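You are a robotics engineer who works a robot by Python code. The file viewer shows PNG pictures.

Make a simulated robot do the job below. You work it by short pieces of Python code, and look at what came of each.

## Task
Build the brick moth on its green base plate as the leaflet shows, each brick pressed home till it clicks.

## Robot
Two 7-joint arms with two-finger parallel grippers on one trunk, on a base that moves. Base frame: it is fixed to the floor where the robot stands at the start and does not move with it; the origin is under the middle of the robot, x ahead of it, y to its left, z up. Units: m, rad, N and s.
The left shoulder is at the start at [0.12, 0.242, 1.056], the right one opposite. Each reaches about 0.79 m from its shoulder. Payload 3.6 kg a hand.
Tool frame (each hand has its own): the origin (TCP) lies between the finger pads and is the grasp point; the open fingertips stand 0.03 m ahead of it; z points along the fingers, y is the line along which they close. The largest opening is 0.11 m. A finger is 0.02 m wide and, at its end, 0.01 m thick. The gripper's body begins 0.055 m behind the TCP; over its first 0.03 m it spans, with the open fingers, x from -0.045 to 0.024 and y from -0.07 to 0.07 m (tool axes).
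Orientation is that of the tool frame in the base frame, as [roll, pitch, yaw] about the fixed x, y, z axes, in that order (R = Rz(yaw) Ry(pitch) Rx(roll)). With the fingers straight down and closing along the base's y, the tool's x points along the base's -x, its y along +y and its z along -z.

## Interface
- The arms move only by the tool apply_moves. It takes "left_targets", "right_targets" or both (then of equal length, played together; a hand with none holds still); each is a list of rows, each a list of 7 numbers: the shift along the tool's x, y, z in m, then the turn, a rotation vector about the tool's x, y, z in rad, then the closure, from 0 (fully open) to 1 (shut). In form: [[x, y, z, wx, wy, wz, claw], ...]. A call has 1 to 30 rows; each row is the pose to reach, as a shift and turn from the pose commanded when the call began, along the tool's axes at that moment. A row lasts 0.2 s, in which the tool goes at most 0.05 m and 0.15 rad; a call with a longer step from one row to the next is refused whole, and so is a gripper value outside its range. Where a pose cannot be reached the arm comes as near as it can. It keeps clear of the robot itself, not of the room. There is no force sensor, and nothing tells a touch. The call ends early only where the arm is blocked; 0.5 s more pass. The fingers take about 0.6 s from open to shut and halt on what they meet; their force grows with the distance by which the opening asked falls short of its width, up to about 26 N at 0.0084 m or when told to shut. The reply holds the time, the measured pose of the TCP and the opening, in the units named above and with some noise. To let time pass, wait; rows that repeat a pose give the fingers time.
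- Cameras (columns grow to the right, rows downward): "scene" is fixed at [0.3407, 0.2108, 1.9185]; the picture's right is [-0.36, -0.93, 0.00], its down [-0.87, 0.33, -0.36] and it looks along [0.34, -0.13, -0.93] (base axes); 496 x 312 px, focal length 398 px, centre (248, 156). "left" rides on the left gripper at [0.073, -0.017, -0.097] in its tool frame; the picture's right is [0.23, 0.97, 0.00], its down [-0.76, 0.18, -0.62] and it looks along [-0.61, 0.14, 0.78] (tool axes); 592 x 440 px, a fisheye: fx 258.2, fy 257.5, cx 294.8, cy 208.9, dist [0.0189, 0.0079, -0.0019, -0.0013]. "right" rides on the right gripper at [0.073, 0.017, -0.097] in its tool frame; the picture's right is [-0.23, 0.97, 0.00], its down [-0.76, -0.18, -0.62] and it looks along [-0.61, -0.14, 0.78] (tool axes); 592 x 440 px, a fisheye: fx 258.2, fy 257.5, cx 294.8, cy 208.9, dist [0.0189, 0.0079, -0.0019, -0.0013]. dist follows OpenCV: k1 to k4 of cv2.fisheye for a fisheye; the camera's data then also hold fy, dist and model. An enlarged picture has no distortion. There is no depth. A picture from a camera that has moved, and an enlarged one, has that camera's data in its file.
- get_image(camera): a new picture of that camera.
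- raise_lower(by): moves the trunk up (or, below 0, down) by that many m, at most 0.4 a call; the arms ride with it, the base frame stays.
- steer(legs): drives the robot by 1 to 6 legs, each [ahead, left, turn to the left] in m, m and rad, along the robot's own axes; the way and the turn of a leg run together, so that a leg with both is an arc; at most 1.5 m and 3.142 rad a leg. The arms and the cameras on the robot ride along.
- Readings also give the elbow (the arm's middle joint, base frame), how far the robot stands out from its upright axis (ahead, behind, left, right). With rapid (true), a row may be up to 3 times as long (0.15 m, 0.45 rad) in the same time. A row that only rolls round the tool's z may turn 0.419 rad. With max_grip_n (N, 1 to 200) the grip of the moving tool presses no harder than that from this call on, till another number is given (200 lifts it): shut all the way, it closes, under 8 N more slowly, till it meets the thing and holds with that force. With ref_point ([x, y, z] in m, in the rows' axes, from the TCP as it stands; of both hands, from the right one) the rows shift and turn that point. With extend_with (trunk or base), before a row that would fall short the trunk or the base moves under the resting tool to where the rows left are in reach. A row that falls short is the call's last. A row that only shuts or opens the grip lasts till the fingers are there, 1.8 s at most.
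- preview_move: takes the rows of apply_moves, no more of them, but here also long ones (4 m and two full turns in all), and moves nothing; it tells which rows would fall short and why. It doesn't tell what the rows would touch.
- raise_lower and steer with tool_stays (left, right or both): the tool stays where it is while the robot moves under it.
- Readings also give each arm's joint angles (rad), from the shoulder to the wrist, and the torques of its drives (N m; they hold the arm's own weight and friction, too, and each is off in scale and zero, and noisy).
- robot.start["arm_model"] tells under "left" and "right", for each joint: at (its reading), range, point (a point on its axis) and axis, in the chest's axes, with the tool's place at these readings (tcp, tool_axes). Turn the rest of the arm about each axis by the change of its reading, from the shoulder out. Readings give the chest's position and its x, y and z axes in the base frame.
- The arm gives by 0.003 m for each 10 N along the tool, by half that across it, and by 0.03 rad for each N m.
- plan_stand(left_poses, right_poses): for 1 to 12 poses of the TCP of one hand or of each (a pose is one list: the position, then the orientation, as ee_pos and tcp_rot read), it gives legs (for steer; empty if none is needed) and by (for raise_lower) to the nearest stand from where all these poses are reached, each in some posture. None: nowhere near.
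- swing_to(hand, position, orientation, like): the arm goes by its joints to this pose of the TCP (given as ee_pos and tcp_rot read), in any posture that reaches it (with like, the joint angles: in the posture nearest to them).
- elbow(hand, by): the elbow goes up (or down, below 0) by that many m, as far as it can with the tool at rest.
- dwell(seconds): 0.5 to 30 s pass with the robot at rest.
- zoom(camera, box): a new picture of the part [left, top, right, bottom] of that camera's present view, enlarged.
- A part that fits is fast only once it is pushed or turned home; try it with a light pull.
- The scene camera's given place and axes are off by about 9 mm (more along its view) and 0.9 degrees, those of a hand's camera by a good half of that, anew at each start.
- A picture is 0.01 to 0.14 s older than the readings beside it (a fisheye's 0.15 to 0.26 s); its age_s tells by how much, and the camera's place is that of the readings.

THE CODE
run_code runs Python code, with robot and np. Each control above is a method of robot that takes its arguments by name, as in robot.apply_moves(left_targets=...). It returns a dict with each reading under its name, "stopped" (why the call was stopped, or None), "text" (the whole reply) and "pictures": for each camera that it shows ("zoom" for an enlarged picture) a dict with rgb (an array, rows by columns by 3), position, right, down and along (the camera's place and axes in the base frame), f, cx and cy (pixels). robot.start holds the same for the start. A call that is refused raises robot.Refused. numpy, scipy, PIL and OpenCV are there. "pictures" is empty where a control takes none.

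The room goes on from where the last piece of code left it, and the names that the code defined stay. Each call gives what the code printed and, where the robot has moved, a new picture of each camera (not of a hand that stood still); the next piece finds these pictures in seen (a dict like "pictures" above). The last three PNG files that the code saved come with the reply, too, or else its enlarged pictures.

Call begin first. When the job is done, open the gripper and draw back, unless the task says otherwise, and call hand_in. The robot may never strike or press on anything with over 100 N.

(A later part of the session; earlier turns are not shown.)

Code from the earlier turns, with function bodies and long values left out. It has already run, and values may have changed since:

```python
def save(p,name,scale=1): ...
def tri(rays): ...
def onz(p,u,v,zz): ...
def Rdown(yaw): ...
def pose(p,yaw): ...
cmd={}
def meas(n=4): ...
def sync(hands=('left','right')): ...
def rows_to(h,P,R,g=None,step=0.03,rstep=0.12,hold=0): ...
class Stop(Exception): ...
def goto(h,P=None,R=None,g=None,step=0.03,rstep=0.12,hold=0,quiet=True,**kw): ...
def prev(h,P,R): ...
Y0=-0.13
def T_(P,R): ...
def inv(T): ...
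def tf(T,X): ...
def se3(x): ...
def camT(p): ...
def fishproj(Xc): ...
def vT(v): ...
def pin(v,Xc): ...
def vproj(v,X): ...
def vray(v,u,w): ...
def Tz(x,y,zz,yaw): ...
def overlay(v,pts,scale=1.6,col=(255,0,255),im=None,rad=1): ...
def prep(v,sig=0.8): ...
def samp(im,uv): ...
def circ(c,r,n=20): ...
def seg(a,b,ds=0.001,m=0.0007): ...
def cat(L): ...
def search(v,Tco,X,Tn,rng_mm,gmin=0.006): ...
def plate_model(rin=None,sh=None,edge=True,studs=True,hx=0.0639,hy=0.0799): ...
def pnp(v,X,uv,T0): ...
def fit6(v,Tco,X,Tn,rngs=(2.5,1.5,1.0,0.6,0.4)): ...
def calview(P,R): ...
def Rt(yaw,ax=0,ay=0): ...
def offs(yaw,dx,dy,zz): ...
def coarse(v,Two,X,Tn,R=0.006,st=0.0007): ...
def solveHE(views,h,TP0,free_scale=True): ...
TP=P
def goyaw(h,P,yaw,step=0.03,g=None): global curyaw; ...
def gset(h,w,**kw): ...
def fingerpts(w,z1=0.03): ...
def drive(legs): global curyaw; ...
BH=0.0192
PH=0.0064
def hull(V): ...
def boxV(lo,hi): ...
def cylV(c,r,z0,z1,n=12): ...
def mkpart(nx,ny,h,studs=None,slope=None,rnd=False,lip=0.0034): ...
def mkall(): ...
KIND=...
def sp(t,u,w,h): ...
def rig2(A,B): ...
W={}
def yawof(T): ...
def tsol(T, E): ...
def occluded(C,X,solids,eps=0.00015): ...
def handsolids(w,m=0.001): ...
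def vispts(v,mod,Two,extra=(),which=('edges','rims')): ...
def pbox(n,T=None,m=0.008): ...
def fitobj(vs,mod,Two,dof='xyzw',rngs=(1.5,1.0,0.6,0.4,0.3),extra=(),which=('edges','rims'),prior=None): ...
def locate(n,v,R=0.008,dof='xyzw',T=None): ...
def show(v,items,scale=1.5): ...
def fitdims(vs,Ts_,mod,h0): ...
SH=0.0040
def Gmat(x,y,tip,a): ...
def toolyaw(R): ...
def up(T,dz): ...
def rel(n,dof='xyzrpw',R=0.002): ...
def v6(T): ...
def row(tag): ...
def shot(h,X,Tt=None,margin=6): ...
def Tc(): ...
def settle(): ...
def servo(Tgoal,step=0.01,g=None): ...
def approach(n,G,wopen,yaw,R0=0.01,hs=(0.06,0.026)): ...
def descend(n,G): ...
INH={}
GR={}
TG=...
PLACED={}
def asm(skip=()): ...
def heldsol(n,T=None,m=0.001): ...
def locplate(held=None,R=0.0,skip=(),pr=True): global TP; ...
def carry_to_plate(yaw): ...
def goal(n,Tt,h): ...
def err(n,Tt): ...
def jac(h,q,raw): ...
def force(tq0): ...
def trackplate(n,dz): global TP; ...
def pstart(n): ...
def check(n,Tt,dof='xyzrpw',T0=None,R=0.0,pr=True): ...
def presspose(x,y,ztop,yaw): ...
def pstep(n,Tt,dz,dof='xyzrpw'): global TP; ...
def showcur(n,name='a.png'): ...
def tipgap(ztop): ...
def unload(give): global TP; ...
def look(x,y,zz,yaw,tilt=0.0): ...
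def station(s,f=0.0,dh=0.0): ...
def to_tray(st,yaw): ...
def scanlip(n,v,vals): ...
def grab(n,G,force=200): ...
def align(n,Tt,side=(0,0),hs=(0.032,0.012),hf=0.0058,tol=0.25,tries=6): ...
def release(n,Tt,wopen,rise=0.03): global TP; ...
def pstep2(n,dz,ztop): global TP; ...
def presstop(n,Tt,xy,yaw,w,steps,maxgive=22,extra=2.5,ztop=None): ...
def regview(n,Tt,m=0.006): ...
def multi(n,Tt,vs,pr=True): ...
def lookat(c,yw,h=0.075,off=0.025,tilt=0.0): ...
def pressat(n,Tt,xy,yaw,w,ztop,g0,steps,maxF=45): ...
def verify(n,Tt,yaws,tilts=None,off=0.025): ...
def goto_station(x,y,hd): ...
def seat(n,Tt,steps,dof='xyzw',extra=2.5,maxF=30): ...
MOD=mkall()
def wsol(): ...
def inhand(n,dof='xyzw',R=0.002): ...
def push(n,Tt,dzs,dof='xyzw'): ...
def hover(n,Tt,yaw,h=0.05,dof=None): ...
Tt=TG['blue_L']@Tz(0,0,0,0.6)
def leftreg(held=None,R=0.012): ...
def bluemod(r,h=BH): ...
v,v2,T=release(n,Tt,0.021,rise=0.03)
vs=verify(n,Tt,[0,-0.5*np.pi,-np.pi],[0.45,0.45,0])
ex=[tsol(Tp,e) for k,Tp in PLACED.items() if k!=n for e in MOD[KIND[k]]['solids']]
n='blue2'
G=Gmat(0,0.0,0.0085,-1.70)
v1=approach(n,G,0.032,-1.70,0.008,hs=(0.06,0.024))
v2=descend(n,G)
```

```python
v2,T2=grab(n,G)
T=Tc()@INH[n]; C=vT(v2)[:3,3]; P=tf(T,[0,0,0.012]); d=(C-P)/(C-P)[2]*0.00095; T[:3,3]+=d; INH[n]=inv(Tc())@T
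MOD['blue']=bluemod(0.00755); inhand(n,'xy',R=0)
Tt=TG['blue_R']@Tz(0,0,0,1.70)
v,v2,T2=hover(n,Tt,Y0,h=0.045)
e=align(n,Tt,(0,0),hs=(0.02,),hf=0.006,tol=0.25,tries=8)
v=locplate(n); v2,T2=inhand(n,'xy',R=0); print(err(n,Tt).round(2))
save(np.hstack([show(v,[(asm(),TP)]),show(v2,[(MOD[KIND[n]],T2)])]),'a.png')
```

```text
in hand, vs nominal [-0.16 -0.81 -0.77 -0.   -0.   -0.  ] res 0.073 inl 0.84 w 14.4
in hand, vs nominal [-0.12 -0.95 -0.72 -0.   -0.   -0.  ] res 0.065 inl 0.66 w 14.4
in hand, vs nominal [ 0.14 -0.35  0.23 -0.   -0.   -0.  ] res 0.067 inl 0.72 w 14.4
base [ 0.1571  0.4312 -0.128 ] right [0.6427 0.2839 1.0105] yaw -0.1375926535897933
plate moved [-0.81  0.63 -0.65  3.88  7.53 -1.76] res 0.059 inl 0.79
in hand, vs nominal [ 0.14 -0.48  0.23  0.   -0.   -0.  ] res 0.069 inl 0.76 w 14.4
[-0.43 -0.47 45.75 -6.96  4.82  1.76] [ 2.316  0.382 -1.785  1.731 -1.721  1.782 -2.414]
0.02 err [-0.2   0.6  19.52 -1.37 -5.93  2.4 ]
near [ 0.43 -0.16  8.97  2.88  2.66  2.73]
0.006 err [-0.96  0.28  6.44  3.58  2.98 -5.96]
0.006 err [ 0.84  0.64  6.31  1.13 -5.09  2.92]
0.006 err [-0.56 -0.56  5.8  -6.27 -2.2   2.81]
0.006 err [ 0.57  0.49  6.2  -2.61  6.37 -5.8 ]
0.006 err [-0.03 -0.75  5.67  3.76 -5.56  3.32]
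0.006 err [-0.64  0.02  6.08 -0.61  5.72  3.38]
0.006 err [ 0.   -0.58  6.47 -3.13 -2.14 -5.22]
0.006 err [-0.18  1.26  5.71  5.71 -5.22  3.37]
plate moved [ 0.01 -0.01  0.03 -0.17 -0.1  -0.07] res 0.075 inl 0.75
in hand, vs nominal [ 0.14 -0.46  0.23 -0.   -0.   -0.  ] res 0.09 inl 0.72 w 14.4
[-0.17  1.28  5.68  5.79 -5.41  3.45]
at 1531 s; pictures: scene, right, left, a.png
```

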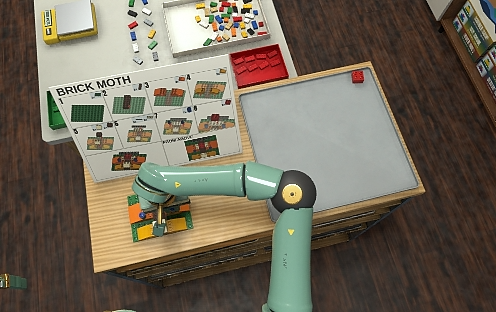

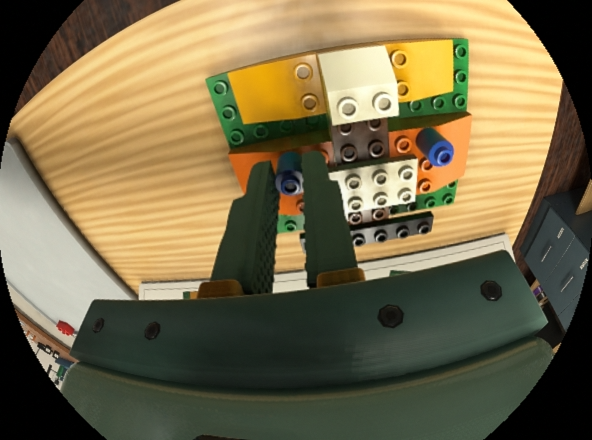

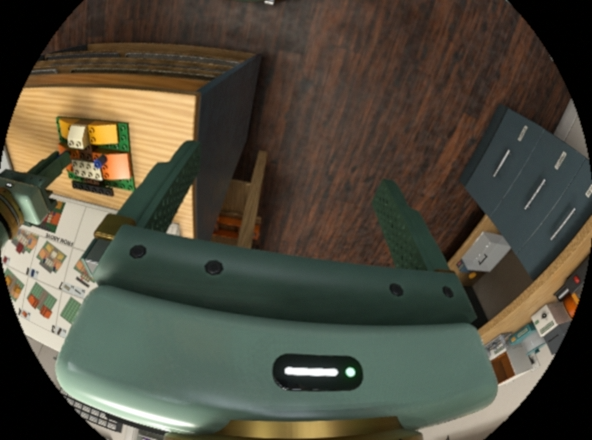

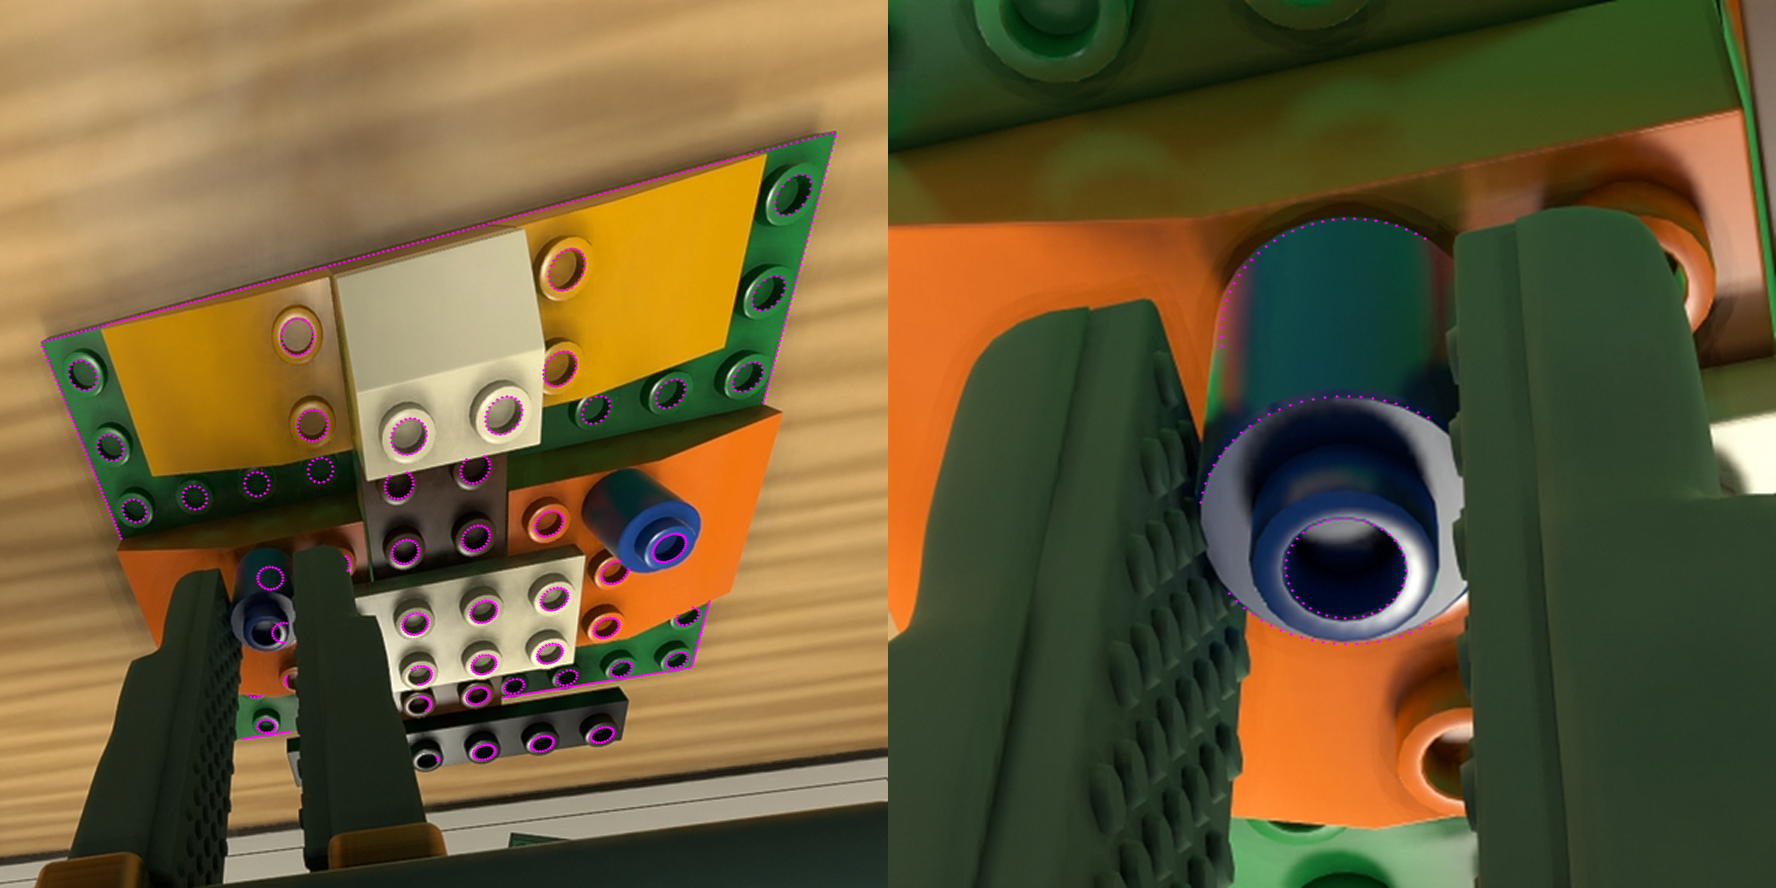

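```python
def fine(n,Tt,hf=0.0058,tol=0.25,tries=10,gain=0.6):
    e=err(n,Tt)
    for i in range(tries):
        if np.hypot(e[0],e[1])<tol*(1+0.08*i): break
        d=(TP@Tt)[:3,:3]@np.array([-e[0]*gain,-e[1]*gain,(hf*1e3-e[2])*gain])*1e-3
        P=cmd['right'][0]+d
        goto('right',P+[0,0,0.003],step=0.004); goto('right',P,step=0.004); settle()
        locplate(n,0.0015,pr=False); e=err(n,Tt); print('fine',e.round(2))
    return e
e=fine(n,Tt)
assert np.hypot(e[0],e[1])<0.45
seat(n,Tt,[1.5,1.5,1.5,1.2,1.2,1.2,1.2,1.2],dof='xy',extra=3,maxF=12)
```

```text
fine [ 0.33  0.41  6.02  5.6  -5.07  3.36]
fine [-0.03  0.11  5.97  5.65 -5.26  3.22]
err [-0.03 -0.33  4.49  6.59 -5.36  2.93] slip [ 0.01 -0.06  0.  ] give 0.01 F [-0.3 -0.1  0.2] inl 0.75 0.73
err [ 0.09  0.21  3.58  4.87 -4.58  1.02] slip [ 0.   -0.06  0.  ] give 0.59 F [ 1.  -0.6  1.9] inl 0.76 0.73
err [ 0.12  0.23  3.29  3.96 -4.33  0.79] slip [ 0.   -0.06  0.  ] give 1.8 F [ 1.1 -1.4  3.7] inl 0.77 0.74
err [ 0.09  0.17  1.56  6.59 -4.88  1.24] slip [ 0.   -0.06  0.  ] give 1.25 F [-0.7 -0.8  3.7] inl 0.77 0.73
err [ 0.1   0.21  0.58  6.2  -4.8   1.  ] slip [ 0.01 -0.05  0.  ] give 1.48 F [-0.7 -0.9  4.3] inl 0.8 0.73
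err [ 0.13  0.22  0.48  1.16 -4.17  0.42] slip [ 0.   -0.05  0.  ] give 4.43 F [ 1.4 -2.9 11.4] inl 0.83 0.72
at 1552 s; pictures: scene, right, a.png
```

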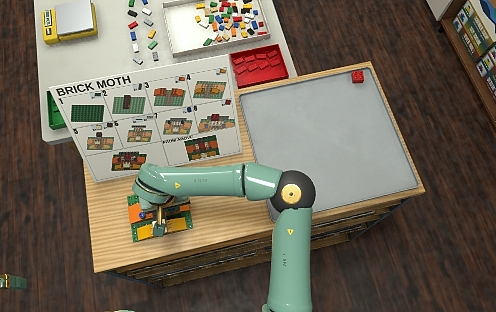

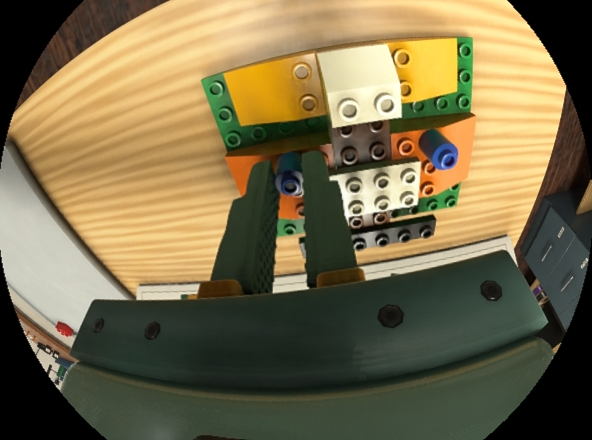

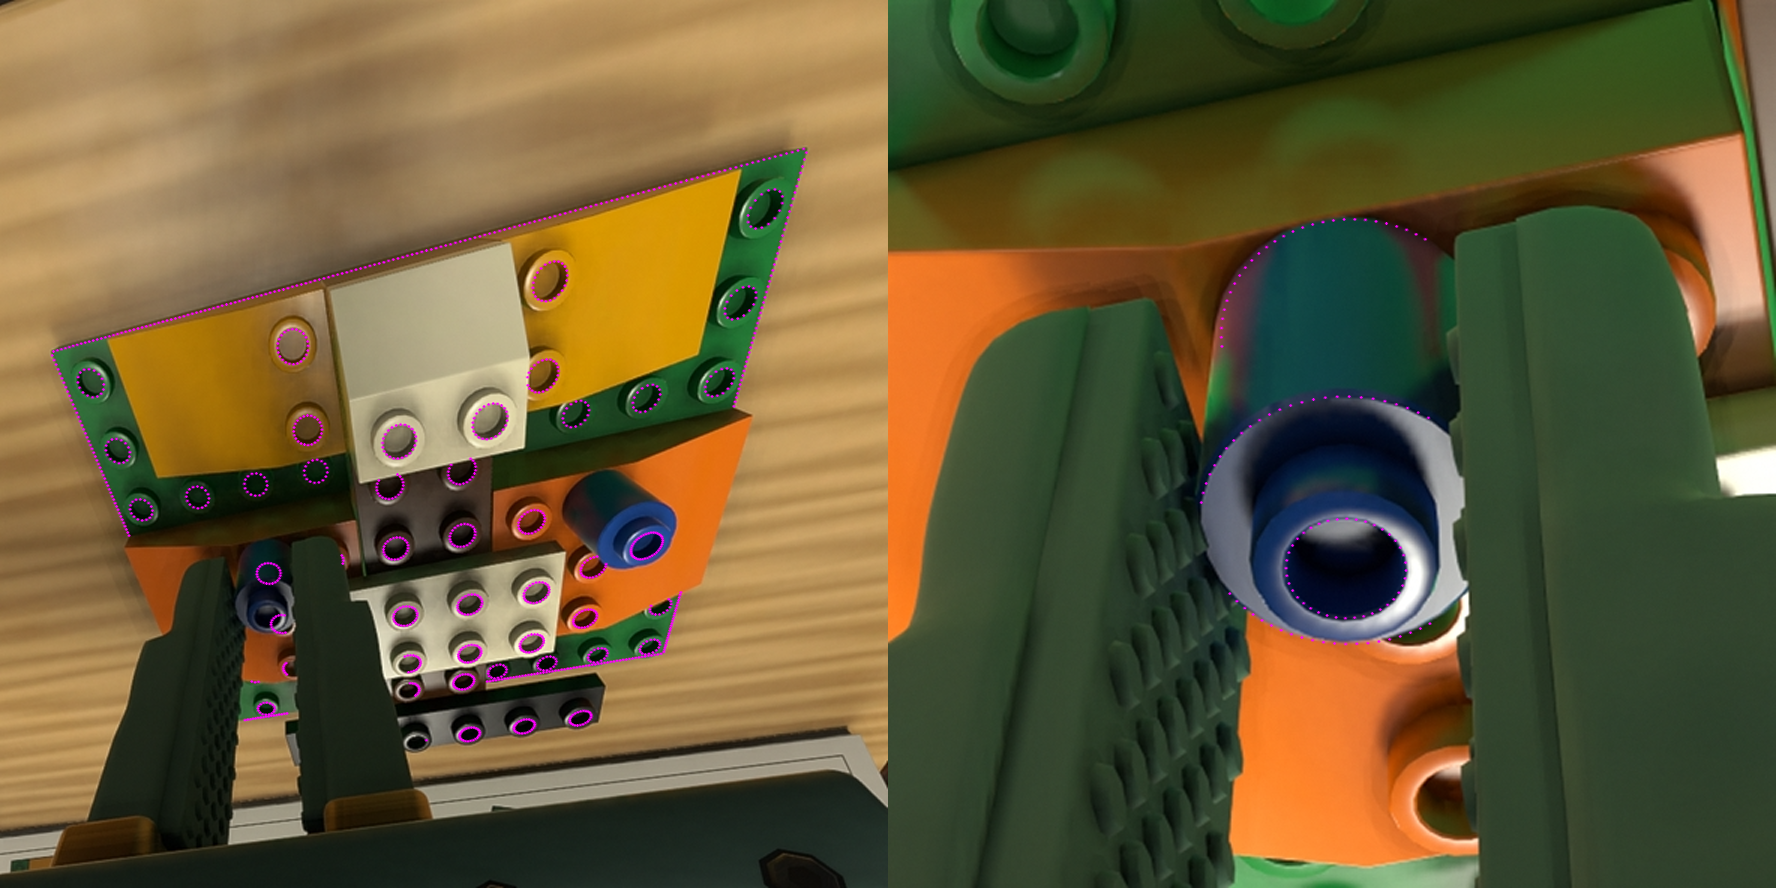

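```python
v,v2,T=release(n,Tt,0.021,rise=0.03)
PLACED[n]=Tt
pressat(n,Tt,(-0.008,-0.040),0,0.0,2*BH+SH,0.0002,[4,3,2])
MOD['blue']=bluemod(0.0077)
vs=verify(n,Tt,[-np.pi,-1.5*np.pi,0],[0,0.45,0.45])
save(np.hstack([vs[1]['rgb'][::-1,::-1],vs[2]['rgb'][::-1,::-1]]),'a.png',1.2)
n='red'; G=Gmat(0,0.0,0.0075,0)
to_tray(station(-0.47,0.115),-0.335)
print(prev('right',up(W[n]@G,0.05)[:3,3],(W[n]@G)[:3,:3]),prev('right',(W[n]@G)[:3,3],(W[n]@G)[:3,:3]))
```

```text
plate moved [-0.32  0.46  1.6  -0.26 -4.85 -1.02] res 0.071 inl 0.76
blue2 vs target [0.22 0.88 1.99 0.   0.   0.  ] res 0.09 inl 0.7
start [-0.  -0.1 -1.8  7.1  0.8  7.1]
tipgap 0.04 give 2.0 side [ 0.2 -0.4] F [ 0. -1.  3.] inl 0.75
tipgap -0.09 give 5.0 side [ 0.3 -0.5] F [-1.  1. 11.] inl 0.74
tipgap -0.12 give 6.9 side [ 0.2 -0.4] F [-1. -2. 15.] inl 0.74
blue2 multi [-0.01 -0.03 -0.07  0.    0.    0.  ] corner gaps (--,-+,++,+-) [-0.07 -0.07 -0.07 -0.07] res 0.083 inl 0.69
base [ 0.2093 -0.0599 -0.127 ] right [ 0.6924 -0.2158  1.0106] yaw -0.33659265358979323
every row is in reach every row is in reach
at 1609 s; pictures: scene, right, left, b.png, a.png
```

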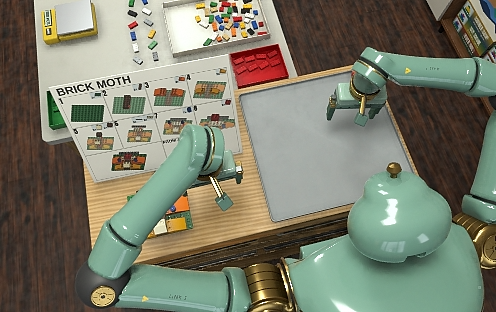

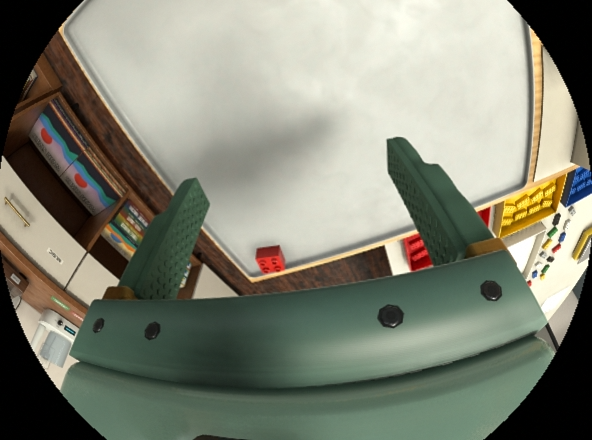

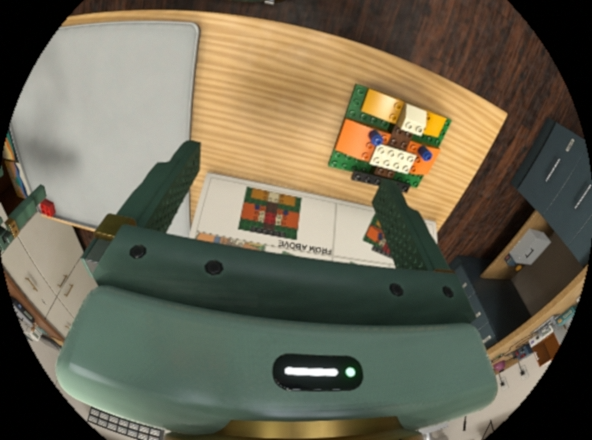

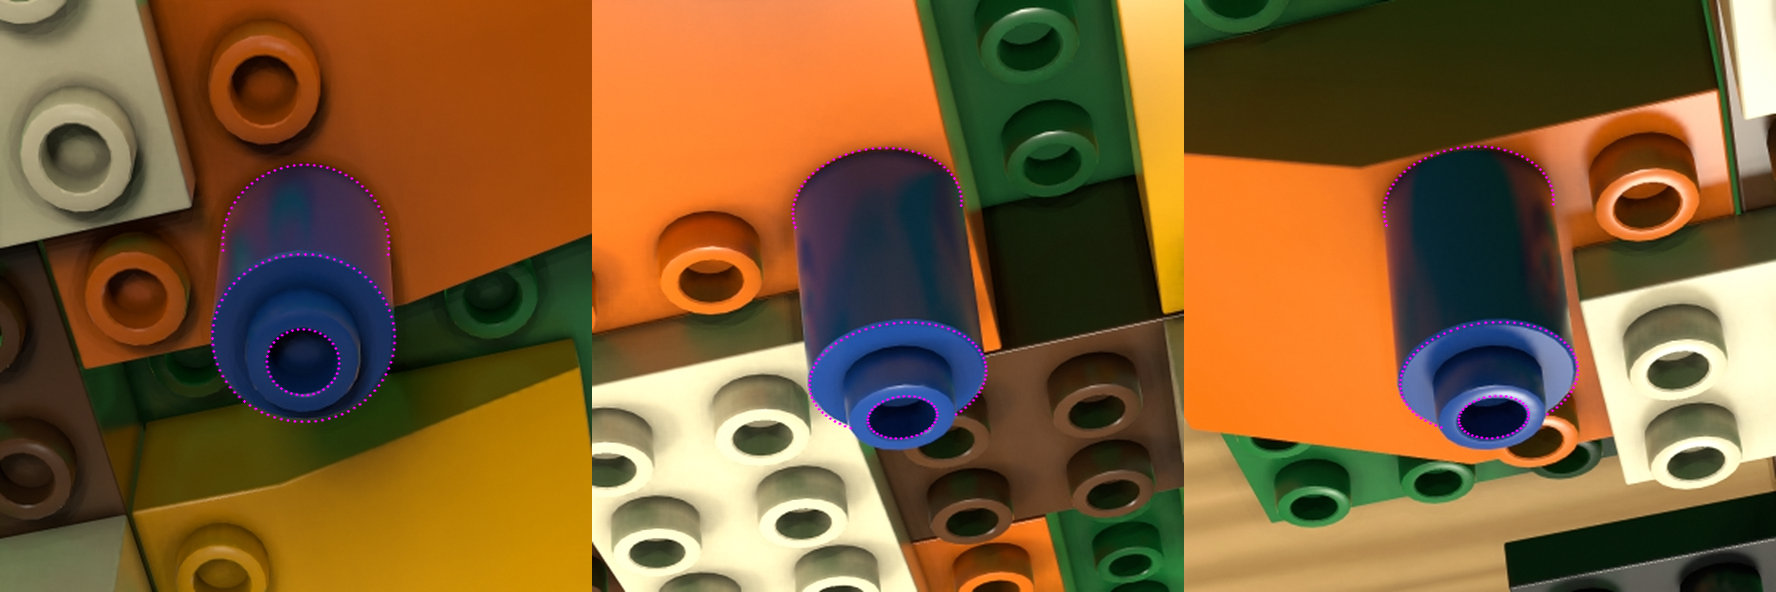

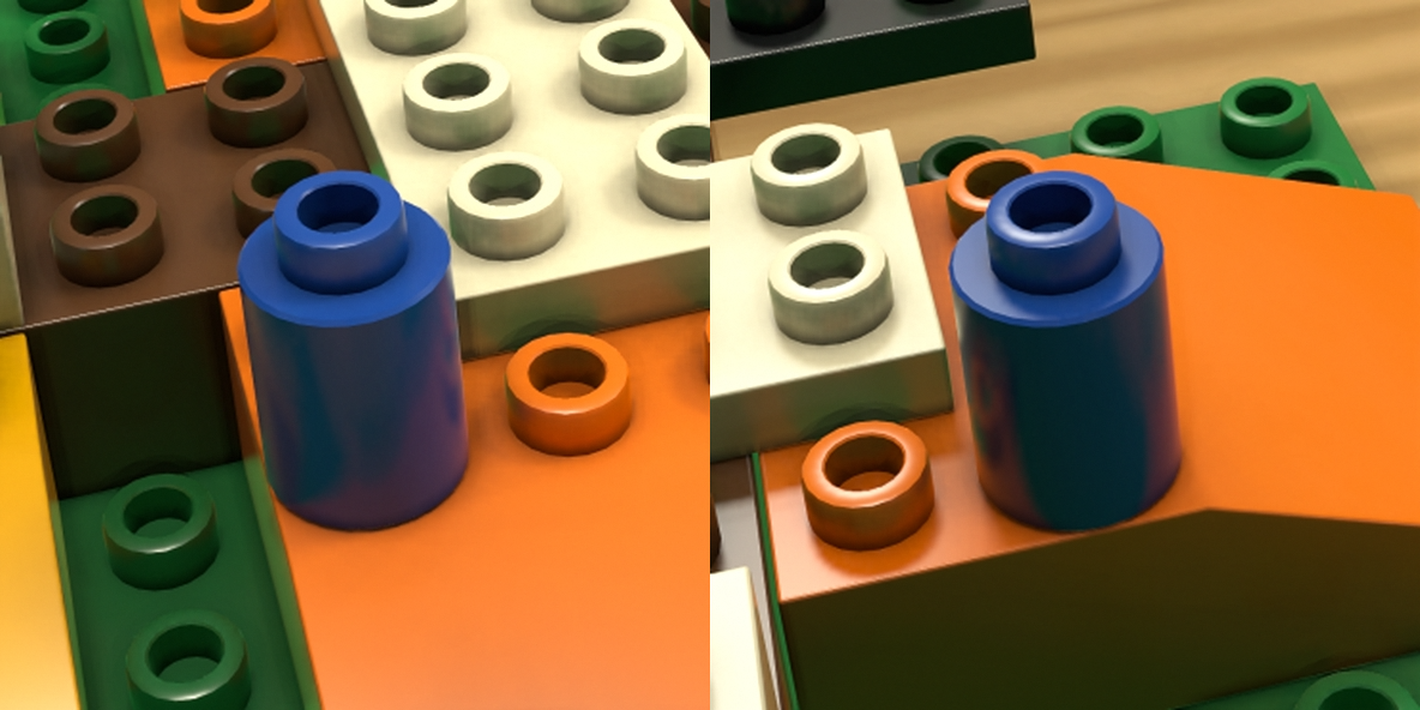

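```python
v1=approach(n,G,0.042,-0.335,0.006)
vv=shot('right',pbox(n,m=0.035)); Tg=W[n]@G
im=show(vv,[(MOD[KIND[n]],W[n])]); im=overlay(vv,vproj(vv,tf(Tg,[[x,s*y,0.0291] for x in(-.01,.01) for y in(.021,.0315) for s in(-1,1)])),1.5,(0,255,255),im,3)
save(im,'a.png')
```

```text
red pos [ 843.0706 -345.9423  866.6518] rpy [ 0.      0.     -0.3363] res 0.035 inl 0.99
red pos [ 843.2124 -346.5964  866.1439] rpy [ 0.      0.     -0.3346] res 0.033 inl 0.98
tool off (mm) [  0.35   0.57 -26.51  -0.    -0.     1.75] q [ 2.18   0.396 -1.977  1.047 -1.737  1.794 -2.922]
at 1613 s; pictures: scene, right, a.png
```

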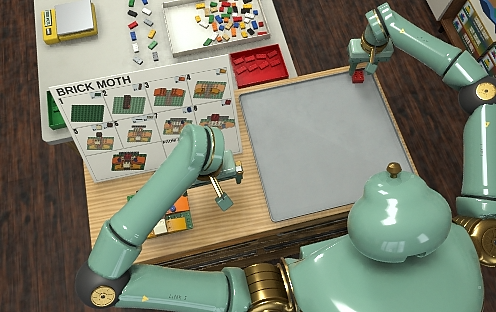

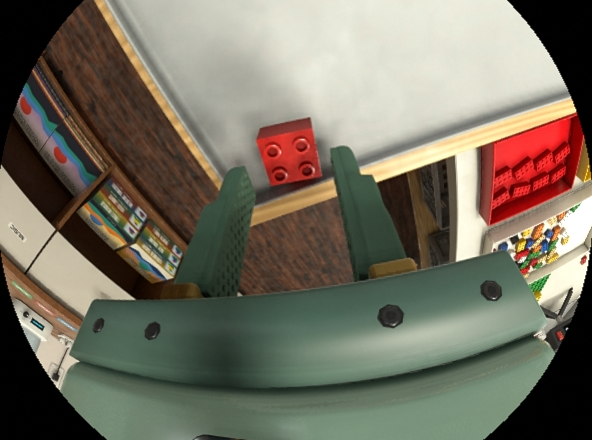

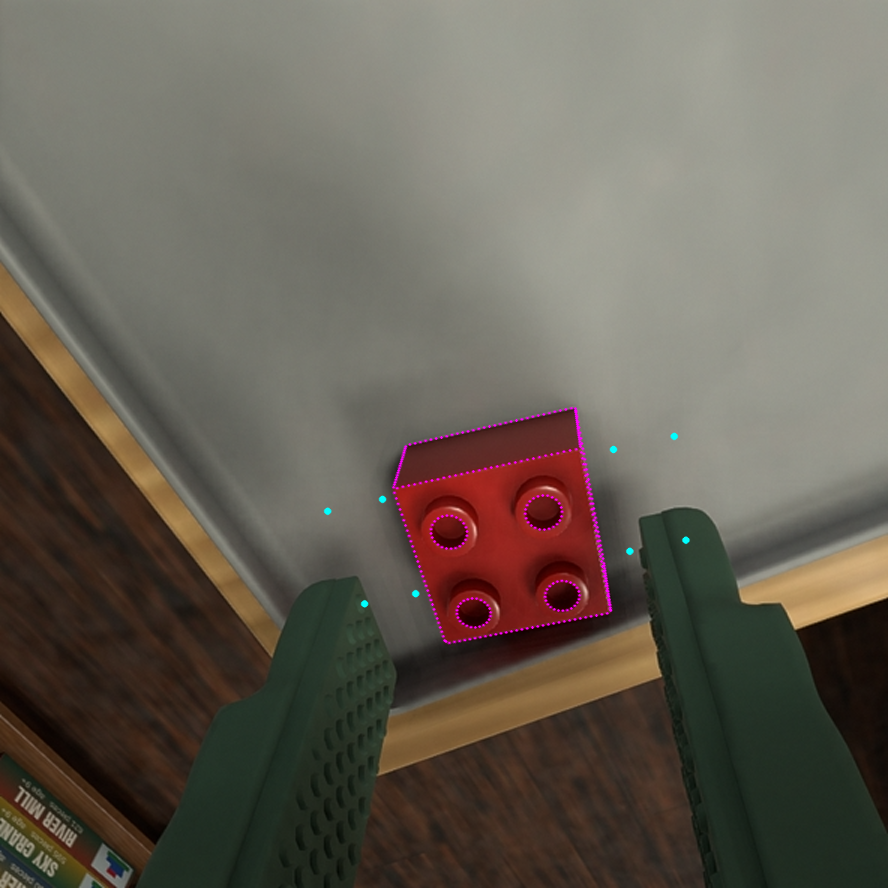

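```python
v2=descend(n,G)
v2,T2=grab(n,G)
Tt=TG['red']
v,v2,T2=hover(n,Tt,Y0,h=0.045)
e=align(n,Tt,(0,0),hs=(0.02,),tries=1)
e=fine(n,Tt)
v=locplate(n); v2,T2=inhand(n,'xyw',R=0); print(err(n,Tt).round(2))
save(np.hstack([show(v,[(asm(),TP)]),show(v2,[(MOD[KIND[n]],T2)])]),'a.png')
```

```text
red pos [ 843.5521 -346.6385  865.9349] rpy [ 0.      0.     -0.3322] res 0.034 inl 0.95
tool off (mm, mrad) [ 0.33 -0.07 -0.21 -0.   -0.    2.39]
in hand, vs nominal [-0.04  0.12 -0.54 -0.    0.    5.5 ] res 0.048 inl 0.95 w 30.6
in hand, vs nominal [ 0.15  0.06 -0.92 -0.    0.    3.2 ] res 0.04 inl 0.87 w 30.6
6dof [ 0.16  0.15 -0.84  4.13 -5.45  6.12]
t: 1619.8
left_ee_pos: [0.6148, 0.1864, 1.097]
left_tcp_rot: [-3.141, 0.002, 3.018]
left_gripper_width: 0.11
left_joint angles: [2.962, 1.119, -1.948, 2.108, -1.754, 2.384, -3.026]
left_joint torques: [6.61, -5.82, 4.29, -3.48, 0.06, -0.27, 0.13]
left_elbow: [0.478, 0.422, 1.1847]
right_ee_pos: [0.8446, -0.348, 0.9838]
right_tcp_rot: [-3.14, 0.005, 2.807]
right_gripper_width: 0.0306
right_joint angles: [2.327, 0.354, -2.084, 0.99, -1.628, 1.866, -3.014]
right_joint torques: [18.7, -0.93, 4.41, -3.12, -0.02, 0.04, -0.08]
right_elbow: [0.5683, -0.4323, 1.1692]
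right hand out of reach, approached as far as the arm can: row 4 (row 4: joint 7 at its end (1 is at the shoulder); short by 0.016 m and 0.0 rad)
right joints allow a turn about the tool's z of: [5.934, 0.0]
trunk travel left (down, up): [-0.17, 0.593]
robot x, y, heading: [0.2093, -0.0599, -0.127]
stands out: [0.713, 0.309, 0.582, 0.403]
chest position: [0.315, -0.0715, 1.0532]
chest axes: [[0.9481, -0.1222, -0.2934], [0.1278, 0.9918, -0.0001], [0.291, -0.0374, 0.956]]
Traceback (most recent call last):
  File "code61", line 2, in hover
    carry_to_plate(yaw)
    ~~~~~~~~~~~~~~^^^^^
  File "code22", line 23, in carry_to_plate
    servo(up(Tc(),1.0-cmd['right'][0][2]),step=0.02)
    ~~~~~^^^^^^^^^^^^^^^^^^^^^^^^^^^^^^^^^^^^^^^^^^^
  File "code21", line 6, in servo
    goto('right',Tgoal[:3,3],Tgoal[:3,:3],step=step,g=g); return settle()
    ~~~~^^^^^^^^^^^^^^^^^^^^^^^^^^^^^^^^^^^^^^^^^^^^^^^^
  File "code8", line 34, in goto
    print(r['text']); raise Stop(str(r['stopped']))
                      ^^^^^^^^^^^^^^^^^^^^^^^^^^^^^
Stop: None
at 1620 s; pictures: scene, right, 2866_zoom.png, 2869_zoom.png, 2872_zoom.png
```

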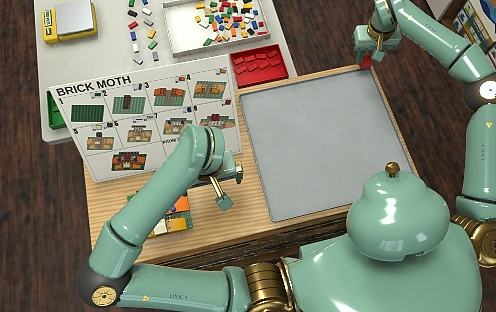

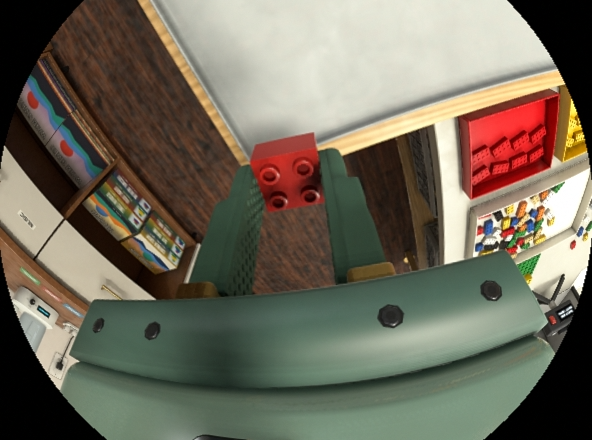

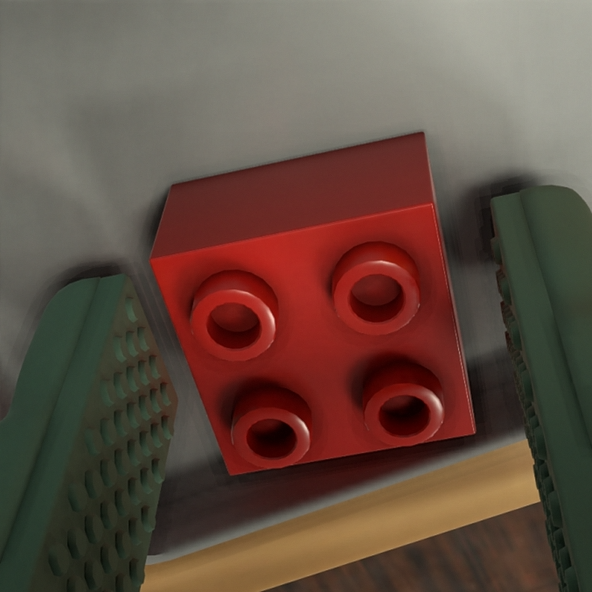

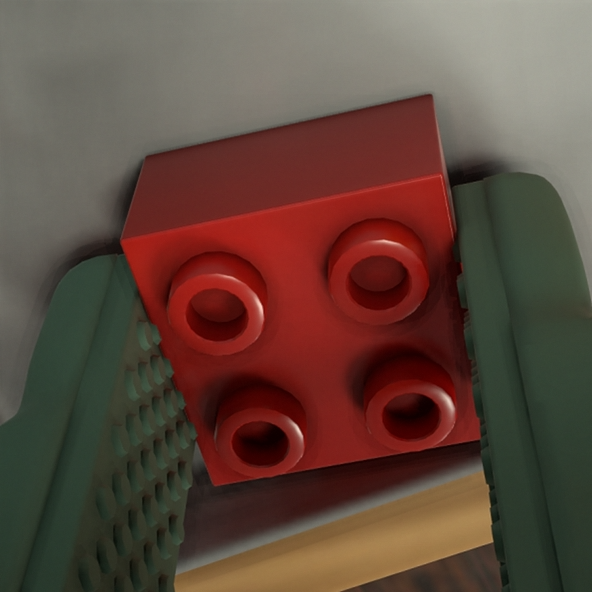

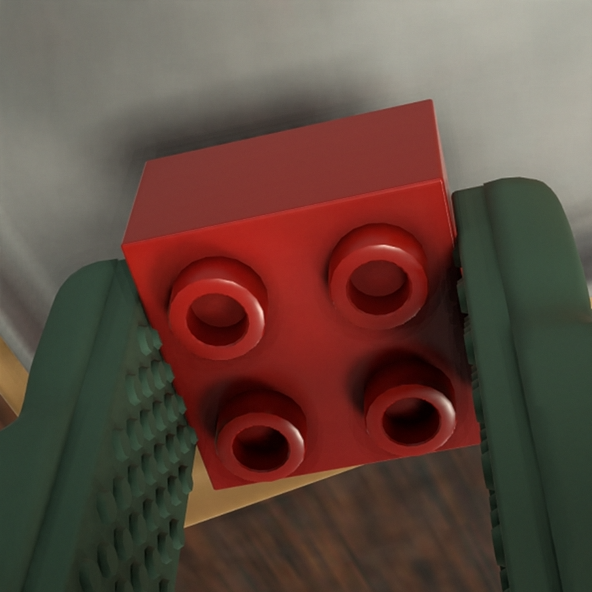

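```python
sync(('right',))
goyaw('right',[0.72,-0.22,1.0],-0.55); settle()
INH[n]=inv(GR[n])@se3(np.array([0.0,0.1,-0.5,0,0,4])*1e-3)
v,v2,T2=hover(n,Tt,Y0,h=0.045)
e=align(n,Tt,(0,0),hs=(0.02,),tries=1)
e=fine(n,Tt)
v=locplate(n); v2,T2=inhand(n,'xyw',R=0); print(err(n,Tt).round(2))
save(np.hstack([show(v,[(asm(),TP)]),show(v2,[(MOD[KIND[n]],T2)])]),'a.png')
```

```text
base [ 0.1605  0.4306 -0.12  ] right [0.6425 0.2905 1.0117] yaw -0.1285926535897935
plate moved [-1.92  1.08  0.77 -0.15  6.08 -1.45] res 0.06 inl 0.82
in hand, vs nominal [-0.01  0.13 -0.5   0.    0.    5.05] res 0.041 inl 0.87 w 30.6
[ 1.49 -1.04 44.34  0.15 -6.08  2.49] [ 2.36   0.241 -1.873  1.541 -1.607  1.719 -2.471]
0.02 err [-0.69 -0.39 20.24  0.33 -5.19  2.53]
near [ 0.2   0.13  9.14 -2.61  6.76 -3.32]
0.0058 err [-0.45 -0.6   5.5  -4.6  -0.47 -3.4 ]
fine [-0.15  0.01  5.46 -4.87 -1.02 -3.58]
plate moved [ 0.02 -0.02  0.02 -0.22 -0.33 -0.14] res 0.08 inl 0.73
in hand, vs nominal [-0.03  0.12 -0.5   0.    0.    4.57] res 0.05 inl 0.96 w 30.6
[-0.19  0.01  5.43 -4.65 -0.69 -3.92]
at 1642 s; pictures: scene, right, left, a.png
```

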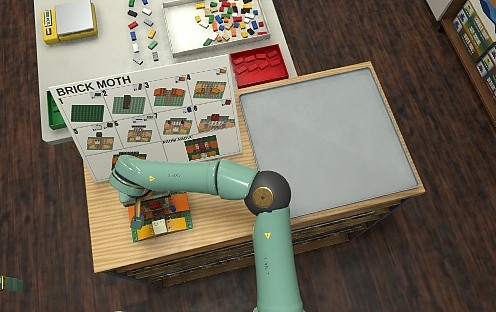

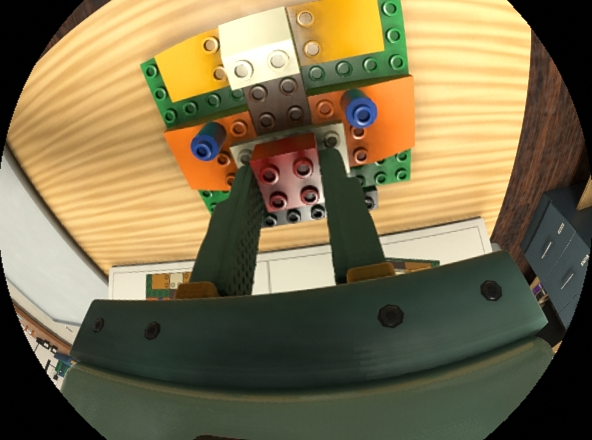

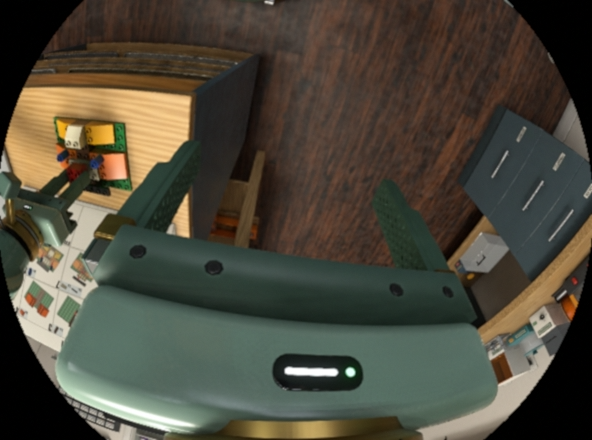

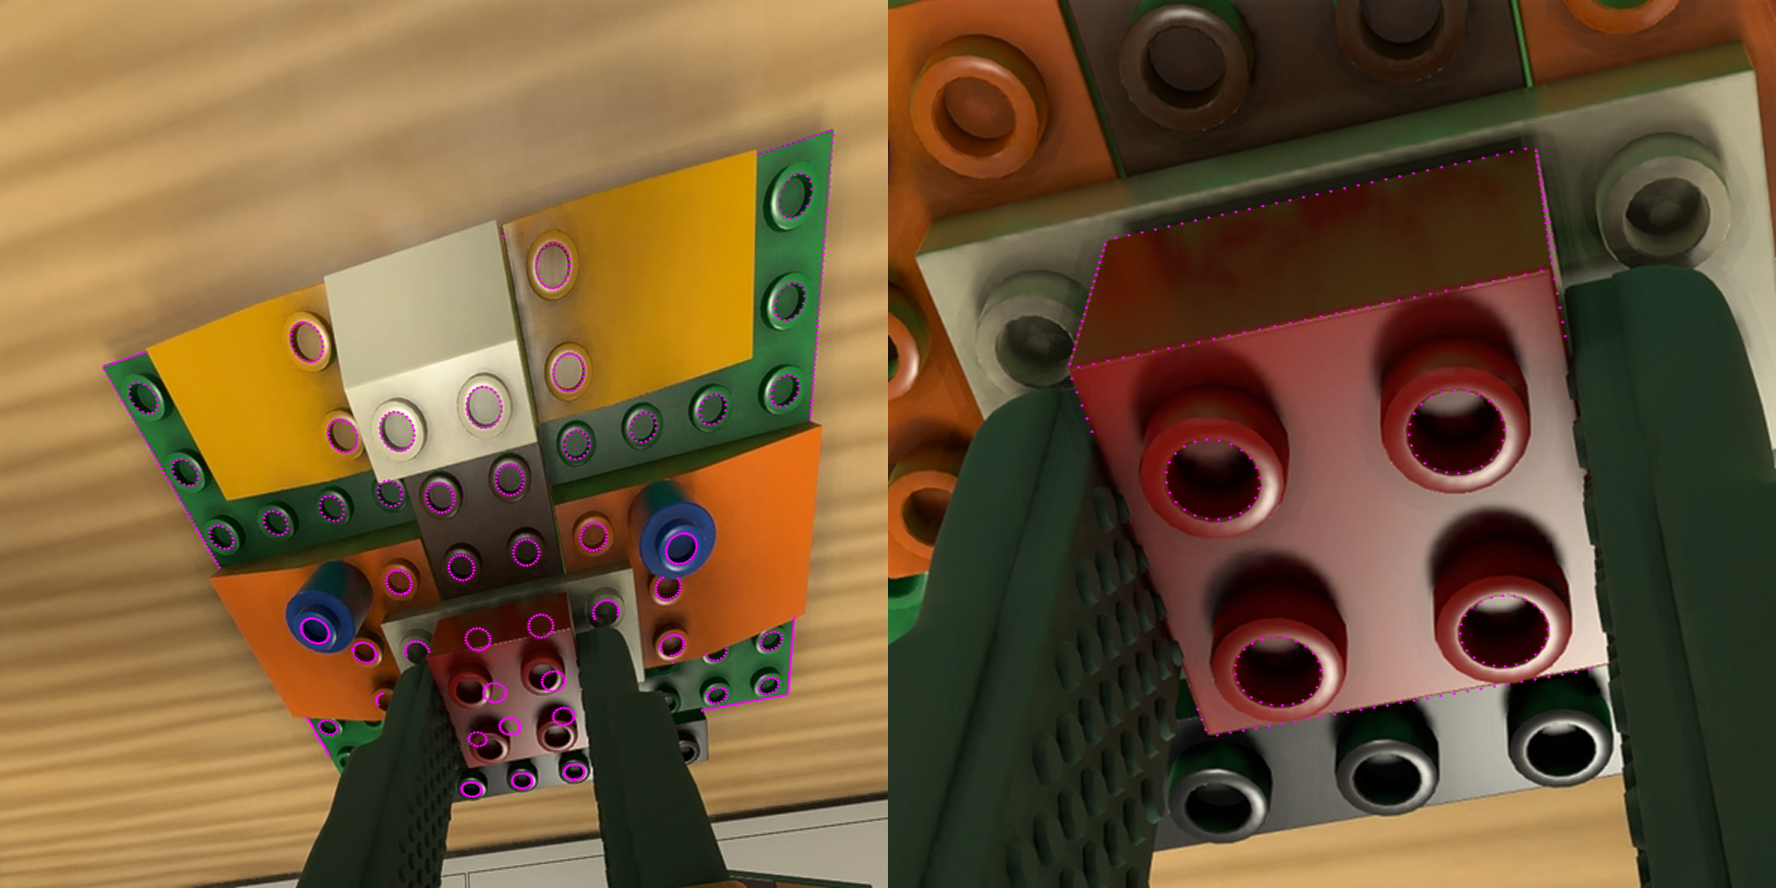

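```python
seat(n,Tt,[2,2,2,1.5,1.5,1.5,1.5,1.5],dof='xyw',extra=4)
assert err(n,Tt)[2]<0.9
v,v2,T=release(n,Tt,0.038,rise=0.03)
PLACED[n]=Tt
pressat(n,Tt,(0.016,0.0),0,0.006,2*BH+PH+SH,0.0002,[4,5,5])
vs=verify(n,Tt,[0,-0.5*np.pi,-1.5*np.pi],[0.3,0.45,0.45])
save(np.hstack([vs[0]['rgb'][::-1,::-1],vs[2]['rgb'][::-1,::-1]]),'a.png',1.5)
```

```text
err [-0.09 -0.    4.13 -4.28 -0.71 -3.42] slip [-0. -0.  0.] give 0.7 F [-0.5  0.4  0.6] inl 0.95 0.74
err [-0.12  0.02  3.59 -5.25 -3.62 -3.66] slip [-0.   -0.01  0.  ] give 2.1 F [ 0.7 -1.2  5. ] inl 0.96 0.73
err [-0.14  0.02  3.17 -5.12 -5.48 -4.2 ] slip [ 0.   -0.01  0.  ] give 3.66 F [ 0.8 -1.9  9.8] inl 0.96 0.73
err [-0.13  0.02  1.44 -2.23 -6.54 -3.61] slip [-0.01 -0.01  0.  ] give 3.41 F [1.8 0.5 8.9] inl 0.94 0.73
err [-0.08  0.02  0.45 -1.03 -3.15 -2.51] slip [0.04 0.01 0.  ] give 3.97 F [-0.5  0.6 10.8] inl 0.95 0.73
err [-0.06 -0.02  0.35 -0.72 -3.04 -2.68] slip [ 0.04 -0.    0.  ] give 7.88 F [-0.1 -0.  18.9] inl 0.97 0.74
plate moved [ 0.7   0.1   1.1   1.53 -1.62 -0.07] res 0.078 inl 0.75
red vs target [  0.03  -0.28   0.13 -11.16  -3.26  -8.13] res 0.046 inl 0.9
start [-0.3  0.1 -2.1 -2.2 -0.8 -1.5]
tipgap 0.22 give 1.8 side [ 0.2 -0.4] F [-0.  1.  4.] inl 0.74
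tipgap 0.16 give 6.7 side [ 0.1 -0.3] F [-1. -2. 17.] inl 0.73
tipgap 0.13 give 11.7 side [-0.1 -0.4] F [-0. -1. 28.] inl 0.73
red multi [-0.03 -0.04  0.13 -0.18 -2.94 -2.64] corner gaps (--,-+,++,+-) [0.08 0.08 0.17 0.18] res 0.072 inl 0.87
at 1702 s; pictures: scene, right, b.png, a.png
```

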